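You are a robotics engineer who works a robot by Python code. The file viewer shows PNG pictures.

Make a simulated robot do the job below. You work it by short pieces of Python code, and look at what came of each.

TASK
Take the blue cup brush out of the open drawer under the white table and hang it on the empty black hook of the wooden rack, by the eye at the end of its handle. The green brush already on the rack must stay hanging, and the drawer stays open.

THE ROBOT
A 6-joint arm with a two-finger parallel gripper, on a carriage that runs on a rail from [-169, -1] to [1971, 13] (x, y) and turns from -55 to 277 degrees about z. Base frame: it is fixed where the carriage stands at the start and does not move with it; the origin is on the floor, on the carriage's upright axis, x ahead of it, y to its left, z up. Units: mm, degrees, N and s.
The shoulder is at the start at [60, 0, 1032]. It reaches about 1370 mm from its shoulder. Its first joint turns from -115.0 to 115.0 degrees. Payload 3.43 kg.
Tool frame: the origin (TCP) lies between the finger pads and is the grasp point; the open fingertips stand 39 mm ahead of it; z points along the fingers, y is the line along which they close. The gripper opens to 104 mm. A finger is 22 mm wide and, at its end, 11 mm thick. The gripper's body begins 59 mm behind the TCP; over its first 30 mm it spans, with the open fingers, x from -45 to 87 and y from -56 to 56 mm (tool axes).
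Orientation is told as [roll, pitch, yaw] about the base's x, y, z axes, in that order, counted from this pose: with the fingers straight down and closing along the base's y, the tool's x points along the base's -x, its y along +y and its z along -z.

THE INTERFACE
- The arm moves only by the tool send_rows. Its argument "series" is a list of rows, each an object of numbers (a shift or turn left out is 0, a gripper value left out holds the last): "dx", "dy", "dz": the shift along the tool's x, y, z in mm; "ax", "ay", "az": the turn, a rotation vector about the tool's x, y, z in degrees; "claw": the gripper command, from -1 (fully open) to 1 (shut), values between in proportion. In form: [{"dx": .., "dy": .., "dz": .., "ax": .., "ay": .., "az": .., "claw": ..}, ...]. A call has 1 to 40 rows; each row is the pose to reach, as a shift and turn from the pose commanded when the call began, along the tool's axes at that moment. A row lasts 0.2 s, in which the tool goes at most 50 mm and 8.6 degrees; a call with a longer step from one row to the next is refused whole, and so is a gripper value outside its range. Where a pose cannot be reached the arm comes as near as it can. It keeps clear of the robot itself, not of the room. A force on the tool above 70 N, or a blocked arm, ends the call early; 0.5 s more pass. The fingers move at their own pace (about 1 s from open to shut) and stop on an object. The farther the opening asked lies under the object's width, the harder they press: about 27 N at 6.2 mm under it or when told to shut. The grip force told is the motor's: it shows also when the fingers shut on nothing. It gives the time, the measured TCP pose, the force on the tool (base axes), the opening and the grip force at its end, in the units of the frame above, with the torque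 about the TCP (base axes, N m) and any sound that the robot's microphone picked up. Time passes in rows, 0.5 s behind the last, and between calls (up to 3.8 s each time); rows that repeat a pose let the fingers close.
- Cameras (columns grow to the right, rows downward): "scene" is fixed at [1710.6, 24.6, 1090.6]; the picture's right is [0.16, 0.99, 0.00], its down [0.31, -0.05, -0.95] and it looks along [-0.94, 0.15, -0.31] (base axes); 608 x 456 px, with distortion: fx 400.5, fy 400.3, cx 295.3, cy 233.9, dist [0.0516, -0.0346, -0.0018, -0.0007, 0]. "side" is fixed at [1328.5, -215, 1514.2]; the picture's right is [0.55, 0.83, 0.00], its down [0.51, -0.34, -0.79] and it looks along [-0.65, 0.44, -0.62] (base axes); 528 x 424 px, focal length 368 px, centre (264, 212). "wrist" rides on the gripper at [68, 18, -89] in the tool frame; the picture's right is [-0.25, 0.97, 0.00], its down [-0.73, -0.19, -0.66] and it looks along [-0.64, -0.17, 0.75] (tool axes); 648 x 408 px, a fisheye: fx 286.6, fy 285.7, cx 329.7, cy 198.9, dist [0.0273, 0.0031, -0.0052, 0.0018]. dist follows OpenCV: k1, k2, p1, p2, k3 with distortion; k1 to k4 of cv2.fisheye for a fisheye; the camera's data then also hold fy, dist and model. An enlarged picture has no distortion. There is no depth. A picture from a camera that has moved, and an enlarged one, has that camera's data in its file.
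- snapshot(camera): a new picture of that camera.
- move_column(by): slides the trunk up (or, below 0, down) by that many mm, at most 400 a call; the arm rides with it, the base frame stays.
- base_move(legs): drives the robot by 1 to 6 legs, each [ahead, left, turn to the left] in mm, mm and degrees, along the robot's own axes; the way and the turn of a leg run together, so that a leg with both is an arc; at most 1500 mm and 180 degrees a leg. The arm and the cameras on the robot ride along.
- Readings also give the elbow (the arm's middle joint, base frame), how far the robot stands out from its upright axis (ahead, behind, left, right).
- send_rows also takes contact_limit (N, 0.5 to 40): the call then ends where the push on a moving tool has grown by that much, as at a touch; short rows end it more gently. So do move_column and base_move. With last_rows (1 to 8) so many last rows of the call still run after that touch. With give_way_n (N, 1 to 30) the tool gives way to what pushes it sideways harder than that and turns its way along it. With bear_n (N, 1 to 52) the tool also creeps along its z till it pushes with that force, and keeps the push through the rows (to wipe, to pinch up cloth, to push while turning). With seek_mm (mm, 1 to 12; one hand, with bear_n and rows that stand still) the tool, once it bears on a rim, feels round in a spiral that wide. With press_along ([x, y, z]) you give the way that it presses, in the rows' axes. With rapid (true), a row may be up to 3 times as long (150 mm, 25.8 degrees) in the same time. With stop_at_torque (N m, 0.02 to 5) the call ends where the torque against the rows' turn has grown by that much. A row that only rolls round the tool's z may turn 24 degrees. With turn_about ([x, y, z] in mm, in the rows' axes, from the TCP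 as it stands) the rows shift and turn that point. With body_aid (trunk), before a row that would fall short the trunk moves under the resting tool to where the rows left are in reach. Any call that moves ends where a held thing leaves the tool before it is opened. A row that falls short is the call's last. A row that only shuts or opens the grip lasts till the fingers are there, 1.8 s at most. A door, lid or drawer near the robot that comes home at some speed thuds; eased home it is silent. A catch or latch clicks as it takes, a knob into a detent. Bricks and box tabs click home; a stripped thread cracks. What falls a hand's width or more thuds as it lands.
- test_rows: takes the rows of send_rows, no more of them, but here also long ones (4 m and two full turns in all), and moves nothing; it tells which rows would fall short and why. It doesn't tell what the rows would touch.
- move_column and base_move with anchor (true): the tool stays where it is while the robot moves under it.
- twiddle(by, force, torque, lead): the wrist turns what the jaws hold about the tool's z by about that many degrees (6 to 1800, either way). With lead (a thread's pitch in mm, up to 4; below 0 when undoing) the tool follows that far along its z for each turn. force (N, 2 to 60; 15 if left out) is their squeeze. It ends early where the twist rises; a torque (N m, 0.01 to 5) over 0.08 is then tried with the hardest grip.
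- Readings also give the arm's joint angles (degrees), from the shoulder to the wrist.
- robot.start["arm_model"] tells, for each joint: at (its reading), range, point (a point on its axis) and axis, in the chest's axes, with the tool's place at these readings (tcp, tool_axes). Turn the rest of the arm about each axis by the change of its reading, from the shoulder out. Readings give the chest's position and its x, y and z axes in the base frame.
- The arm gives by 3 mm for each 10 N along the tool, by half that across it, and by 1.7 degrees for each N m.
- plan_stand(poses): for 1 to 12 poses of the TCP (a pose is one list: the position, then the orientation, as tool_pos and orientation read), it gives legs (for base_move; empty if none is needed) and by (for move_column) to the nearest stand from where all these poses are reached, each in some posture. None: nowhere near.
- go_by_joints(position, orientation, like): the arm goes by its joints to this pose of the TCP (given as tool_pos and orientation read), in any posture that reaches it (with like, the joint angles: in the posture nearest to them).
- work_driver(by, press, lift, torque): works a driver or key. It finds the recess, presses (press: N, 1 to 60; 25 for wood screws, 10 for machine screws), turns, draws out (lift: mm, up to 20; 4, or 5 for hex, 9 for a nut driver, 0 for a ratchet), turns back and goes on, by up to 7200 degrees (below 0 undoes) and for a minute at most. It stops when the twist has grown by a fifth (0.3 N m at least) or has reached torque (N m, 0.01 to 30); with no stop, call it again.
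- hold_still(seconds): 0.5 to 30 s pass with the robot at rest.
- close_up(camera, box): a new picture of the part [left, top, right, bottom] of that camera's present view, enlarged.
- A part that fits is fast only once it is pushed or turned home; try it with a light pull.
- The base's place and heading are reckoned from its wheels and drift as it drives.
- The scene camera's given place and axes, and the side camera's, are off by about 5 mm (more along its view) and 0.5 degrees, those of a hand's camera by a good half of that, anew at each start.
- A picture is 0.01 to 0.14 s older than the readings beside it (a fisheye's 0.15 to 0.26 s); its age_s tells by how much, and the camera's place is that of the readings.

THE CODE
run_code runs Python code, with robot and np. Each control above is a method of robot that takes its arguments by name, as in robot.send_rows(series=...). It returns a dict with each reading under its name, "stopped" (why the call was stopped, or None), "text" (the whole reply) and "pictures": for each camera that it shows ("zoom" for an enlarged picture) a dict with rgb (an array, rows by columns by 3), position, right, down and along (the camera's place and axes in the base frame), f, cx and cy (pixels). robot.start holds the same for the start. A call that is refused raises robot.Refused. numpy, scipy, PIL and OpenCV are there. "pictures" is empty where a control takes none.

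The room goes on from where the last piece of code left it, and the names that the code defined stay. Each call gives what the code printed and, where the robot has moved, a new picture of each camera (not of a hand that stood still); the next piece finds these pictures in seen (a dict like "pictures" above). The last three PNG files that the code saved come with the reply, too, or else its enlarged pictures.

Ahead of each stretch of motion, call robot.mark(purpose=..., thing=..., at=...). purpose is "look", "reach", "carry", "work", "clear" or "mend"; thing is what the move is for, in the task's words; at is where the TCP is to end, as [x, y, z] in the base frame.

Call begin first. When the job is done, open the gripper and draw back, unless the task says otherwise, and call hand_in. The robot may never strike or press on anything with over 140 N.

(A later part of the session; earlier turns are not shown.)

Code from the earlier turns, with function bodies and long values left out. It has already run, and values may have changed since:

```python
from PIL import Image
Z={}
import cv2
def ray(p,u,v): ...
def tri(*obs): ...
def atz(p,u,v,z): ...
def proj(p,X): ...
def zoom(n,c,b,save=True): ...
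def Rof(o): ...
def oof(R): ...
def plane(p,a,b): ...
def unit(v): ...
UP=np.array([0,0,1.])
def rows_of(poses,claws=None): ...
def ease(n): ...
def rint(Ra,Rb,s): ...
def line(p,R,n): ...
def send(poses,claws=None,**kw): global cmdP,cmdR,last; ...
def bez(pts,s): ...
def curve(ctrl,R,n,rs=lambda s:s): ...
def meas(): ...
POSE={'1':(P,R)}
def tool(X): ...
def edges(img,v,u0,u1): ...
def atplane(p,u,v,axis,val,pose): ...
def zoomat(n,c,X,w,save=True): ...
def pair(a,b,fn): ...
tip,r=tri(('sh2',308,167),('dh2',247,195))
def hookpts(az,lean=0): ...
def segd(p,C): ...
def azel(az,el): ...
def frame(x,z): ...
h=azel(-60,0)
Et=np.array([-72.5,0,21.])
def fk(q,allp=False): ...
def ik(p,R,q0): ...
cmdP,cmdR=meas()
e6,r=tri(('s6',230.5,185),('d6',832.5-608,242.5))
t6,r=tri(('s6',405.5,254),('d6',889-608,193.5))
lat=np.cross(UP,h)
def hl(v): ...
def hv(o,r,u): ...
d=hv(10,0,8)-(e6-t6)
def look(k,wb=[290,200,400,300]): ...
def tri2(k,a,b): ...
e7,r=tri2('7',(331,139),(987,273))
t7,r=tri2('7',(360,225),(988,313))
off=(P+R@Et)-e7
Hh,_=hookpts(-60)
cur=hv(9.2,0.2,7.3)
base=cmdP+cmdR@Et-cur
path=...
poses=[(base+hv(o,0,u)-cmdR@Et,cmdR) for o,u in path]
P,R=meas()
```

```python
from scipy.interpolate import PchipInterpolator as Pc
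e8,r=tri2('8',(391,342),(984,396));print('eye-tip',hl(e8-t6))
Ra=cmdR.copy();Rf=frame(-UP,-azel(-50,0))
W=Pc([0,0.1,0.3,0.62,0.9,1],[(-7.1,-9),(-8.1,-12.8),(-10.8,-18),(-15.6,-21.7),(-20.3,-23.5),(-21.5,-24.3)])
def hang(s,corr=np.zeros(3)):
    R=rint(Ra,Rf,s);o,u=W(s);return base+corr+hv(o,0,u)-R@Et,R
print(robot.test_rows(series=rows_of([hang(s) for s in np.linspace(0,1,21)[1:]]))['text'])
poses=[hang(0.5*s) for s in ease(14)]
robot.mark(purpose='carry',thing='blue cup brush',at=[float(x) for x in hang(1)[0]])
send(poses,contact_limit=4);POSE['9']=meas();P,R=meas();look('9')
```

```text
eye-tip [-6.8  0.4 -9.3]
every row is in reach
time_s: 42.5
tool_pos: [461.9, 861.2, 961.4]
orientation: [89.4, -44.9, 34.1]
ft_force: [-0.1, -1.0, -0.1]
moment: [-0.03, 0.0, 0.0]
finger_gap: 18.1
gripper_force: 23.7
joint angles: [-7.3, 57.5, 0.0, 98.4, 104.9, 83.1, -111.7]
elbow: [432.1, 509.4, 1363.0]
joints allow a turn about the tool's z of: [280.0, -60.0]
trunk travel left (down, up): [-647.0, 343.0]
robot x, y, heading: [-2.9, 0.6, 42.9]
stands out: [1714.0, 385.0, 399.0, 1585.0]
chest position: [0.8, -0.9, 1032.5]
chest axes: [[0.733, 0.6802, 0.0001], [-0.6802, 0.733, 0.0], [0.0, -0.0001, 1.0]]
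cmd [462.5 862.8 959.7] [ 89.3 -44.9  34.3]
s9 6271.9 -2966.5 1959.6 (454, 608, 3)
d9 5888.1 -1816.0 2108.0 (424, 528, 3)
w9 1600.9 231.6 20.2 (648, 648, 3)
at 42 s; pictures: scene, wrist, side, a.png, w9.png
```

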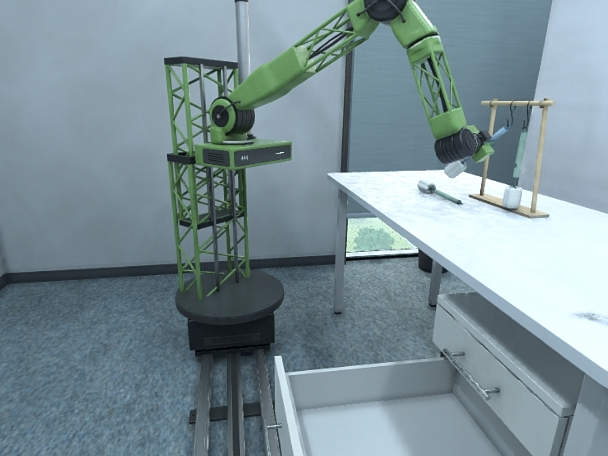

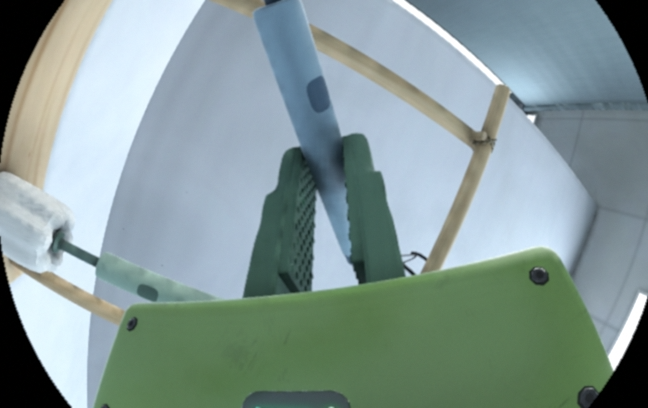

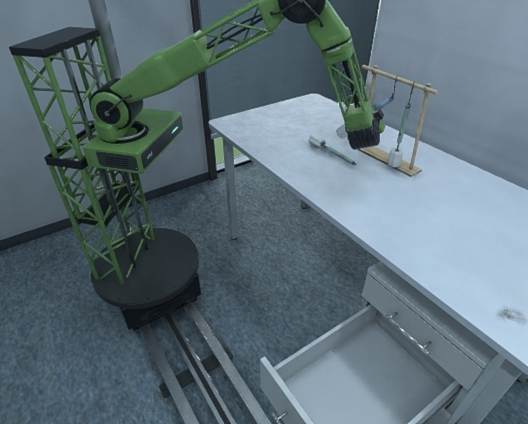

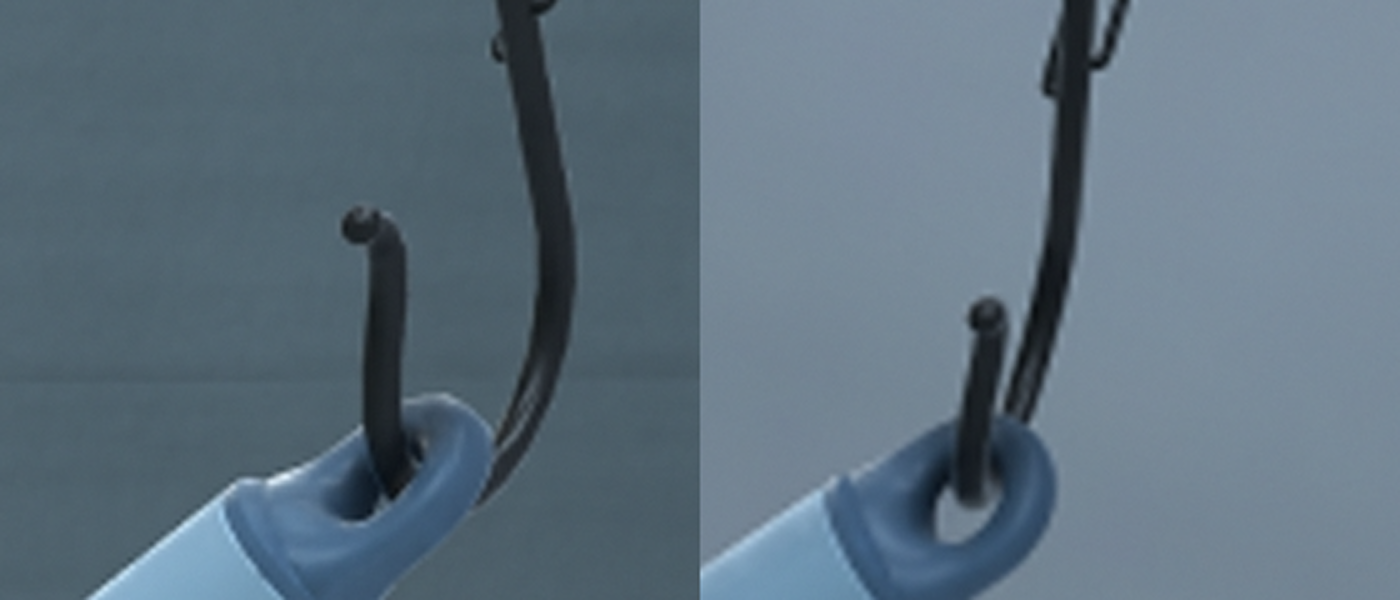

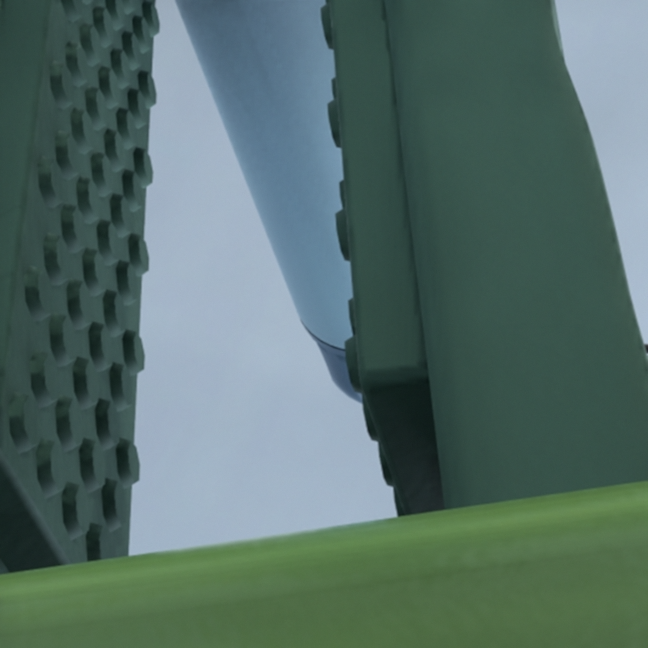

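```python
e9,r=tri2('9',(392,482),(966,507));print('eye-tip',hl(e9-t6),r,'wanted',W(0.5),'meas-cmd',hl(P+R@Et-cmdP-cmdR@Et))
for k,e in (('7',e7),('8',e8),('9',e9)): print(k,hl(e-POSE[k][0]-POSE[k][1]@Et))
```

```text
eye-tip [-10.3   0.7 -20.7] [4.4 4.4] wanted [-13.7 -20.6] meas-cmd [ 1.2 -1.3  1.7]
7 [-10.9  -1.   -4.3]
8 [-11.6  -0.9  -5. ]
9 [-9.2 -0.5 -5.5]
at 42 s; pictures: none, as the robot has not moved
```

```python
poses=[hang(0.5+0.5*s,hv(-2.0,-0.4,0.3)*min(1,s*5)+hv(-1,-0.2,0.4)*s) for s in ease(14)]
robot.mark(purpose='carry',thing='blue cup brush',at=[float(x) for x in poses[-1][0]])
send(poses,contact_limit=4);POSE['10']=meas();P,R=meas();look('10');zoom('s10b','scene',[430,90,580,225]);
```

```text
time_s: 46.2
tool_pos: [499.2, 901.4, 936.6]
orientation: [-113.6, -89.8, -116.2]
ft_force: [0.4, -0.3, -0.4]
moment: [-0.07, -0.04, -0.01]
finger_gap: 18.1
gripper_force: 23.8
joint angles: [-6.7, 62.9, 0.0, 85.6, 98.2, 85.1, -149.1]
elbow: [457.6, 523.3, 1304.0]
joints allow a turn about the tool's z of: [320.0, -20.0]
trunk travel left (down, up): [-647.0, 343.0]
robot x, y, heading: [-2.9, 0.6, 42.9]
stands out: [1714.0, 385.0, 399.0, 1585.0]
chest position: [0.9, -0.8, 1032.5]
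chest axes: [[0.733, 0.6802, 0.0], [-0.6802, 0.733, 0.0], [0.0, 0.0, 1.0]]
code26:3: UserWarning: Gimbal lock detected. Setting third angle to zero since it is not possible to uniquely determine all angles.
  send(poses,contact_limit=4);POSE['10']=meas();P,R=meas();look('10');zoom('s10b','scene',[430,90,580,225]);
cmd [500.9 902.1 935.2] [130. -90.   0.]
s10 6271.9 -2966.5 1959.6 (454, 608, 3)
d10 5888.1 -1816.0 2108.0 (424, 528, 3)
w10 1600.9 231.6 20.2 (648, 648, 3)
s10b 1360.2 -398.5 482.9 (454, 608, 3)
at 46 s; pictures: scene, wrist, side, a.png, w10.png, s10b.png
```

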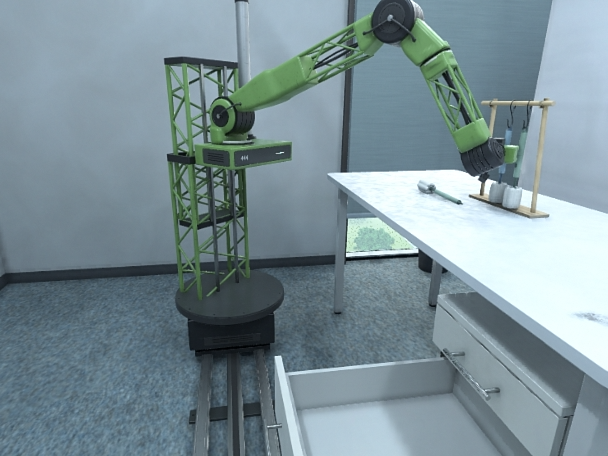

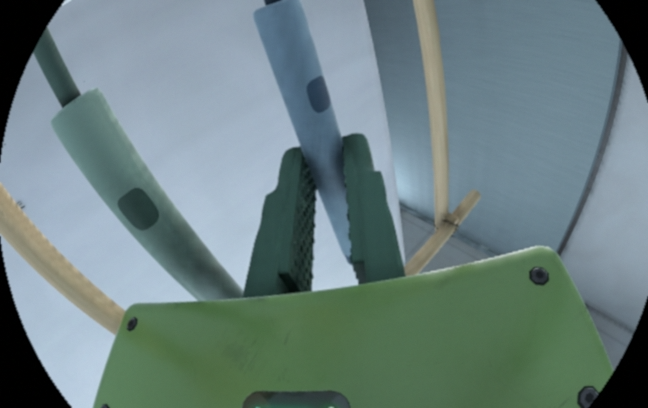

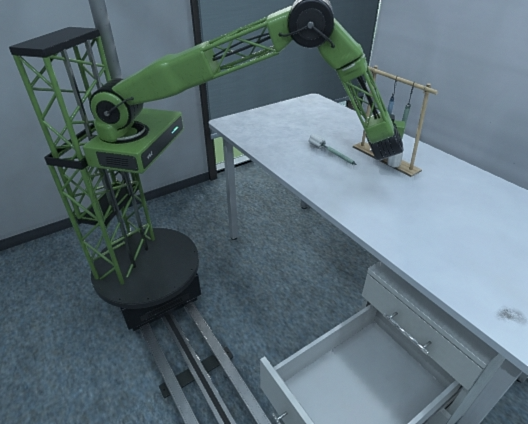

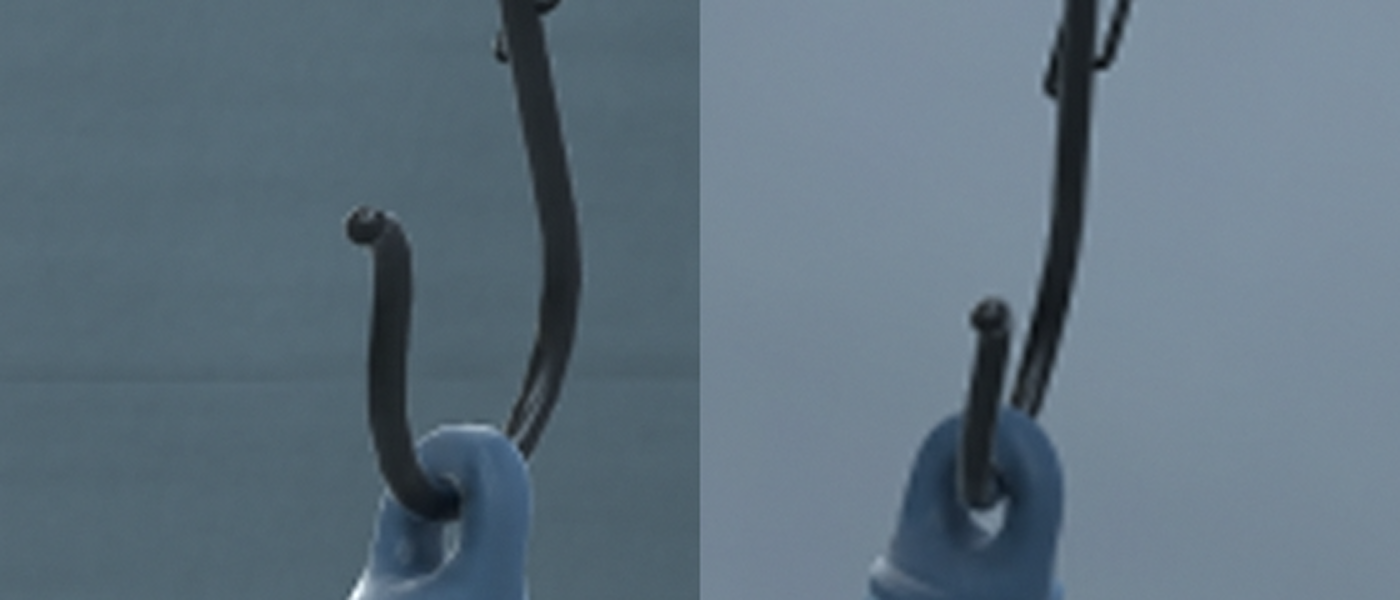

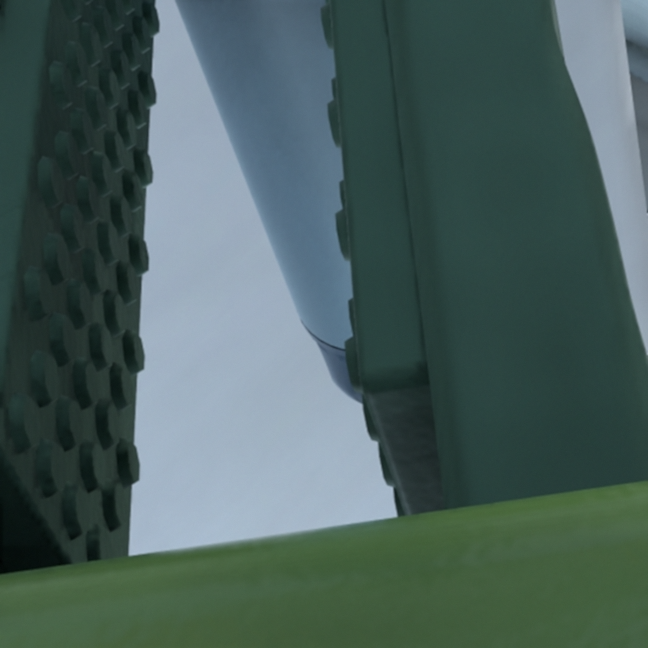

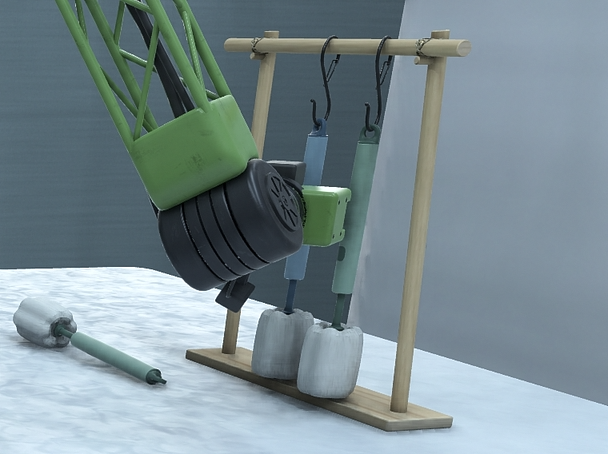

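```python
tgt=cmdP+cmdR@np.array([0,0,-190.])
robot.mark(purpose='clear',thing='blue cup brush',at=[float(x) for x in tgt])
poses=[(cmdP.copy(),cmdR.copy())]+line(tgt,cmdR,14)
claws=[0.36]*10+[0.1,-0.2,-0.5,-0.8,-1]
send(poses,claws);look('11');zoom('s11b','scene',[430,90,580,225]);zoom('d11b','side',[295,55,450,185]);Image.open('a.png').save('c.png')
```

```text
time_s: 50.0
tool_pos: [621.0, 755.3, 936.8]
orientation: [-112.1, -89.9, -118.1]
ft_force: [0.8, 0.8, 0.6]
moment: [0.01, 0.01, 0.02]
finger_gap: 103.7
gripper_force: 0.0
joint angles: [5.3, 62.2, 0.0, 87.9, 88.1, 91.2, -150.2]
elbow: [545.8, 426.2, 1311.4]
joints allow a turn about the tool's z of: [320.0, -20.0]
trunk travel left (down, up): [-647.0, 343.0]
robot x, y, heading: [-2.9, 0.6, 42.9]
stands out: [1714.0, 385.0, 399.0, 1585.0]
chest position: [0.9, -0.8, 1032.5]
chest axes: [[0.733, 0.6802, 0.0], [-0.6802, 0.733, 0.0], [0.0, 0.0, 1.0]]
code27:5: UserWarning: Gimbal lock detected. Setting third angle to zero since it is not possible to uniquely determine all angles.
  send(poses,claws);look('11');zoom('s11b','scene',[430,90,580,225]);zoom('d11b','side',[295,55,450,185]);Image.open('a.png').save('c.png')
cmd [623.  756.6 935.2] [130. -90.   0.]
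s11 6271.9 -2966.5 1959.6 (454, 608, 3)
d11 5888.1 -1816.0 2108.0 (424, 528, 3)
w11 1600.9 231.6 20.2 (648, 648, 3)
s11b 1360.2 -398.5 482.9 (454, 608, 3)
d11b 1200.3 -89.9 512.1 (424, 528, 3)
at 50 s; pictures: scene, wrist, side, s11b.png, d11b.png, c.png
```

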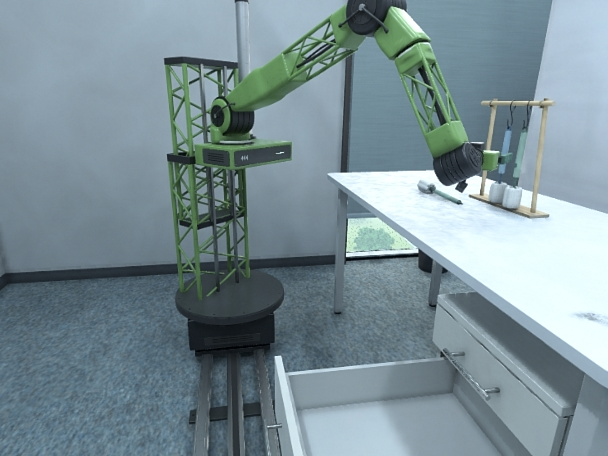

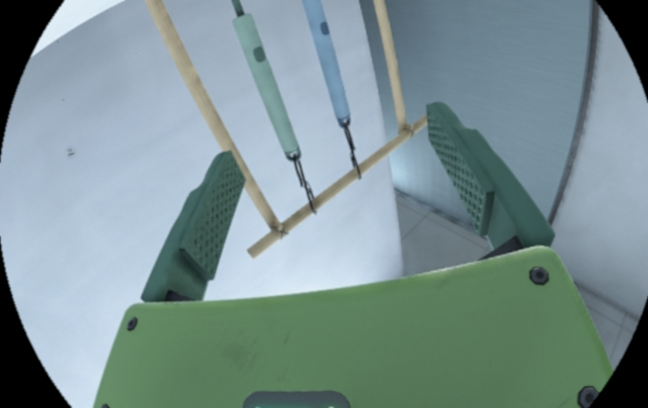

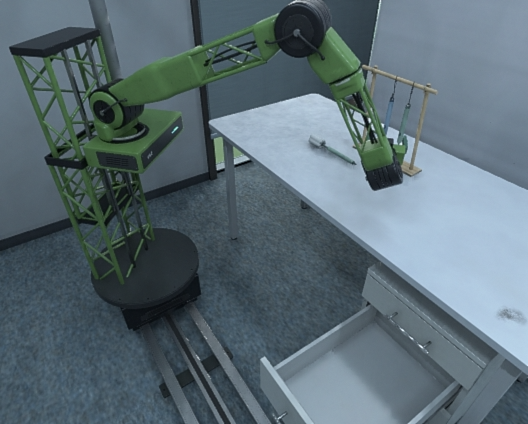

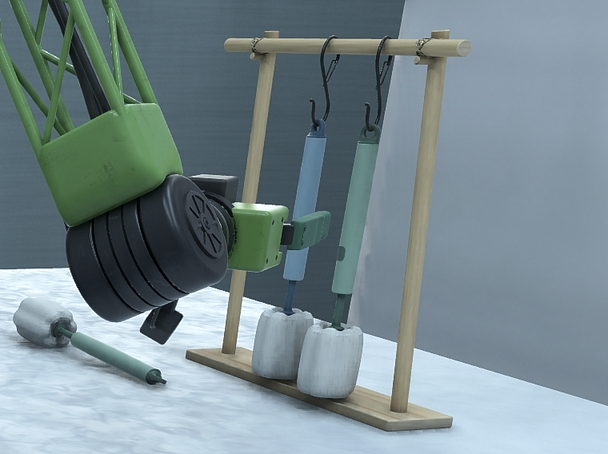

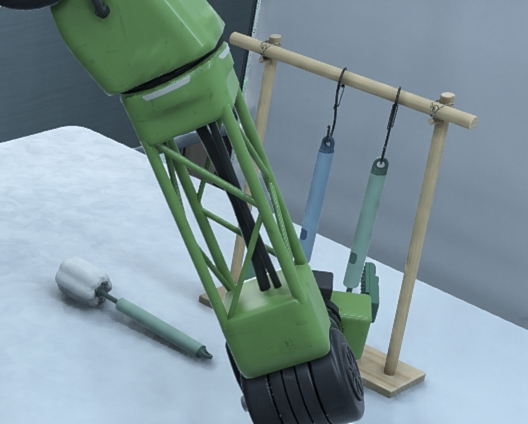

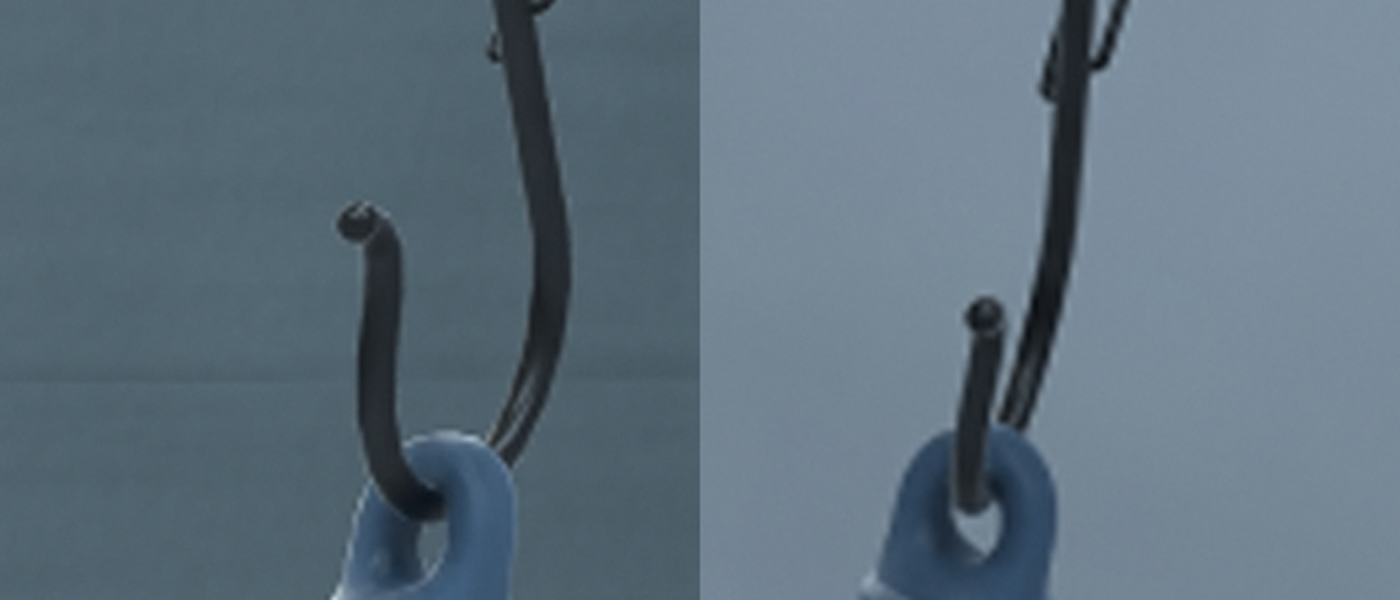

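Request:
hand_in()

```text
Handed in.
```

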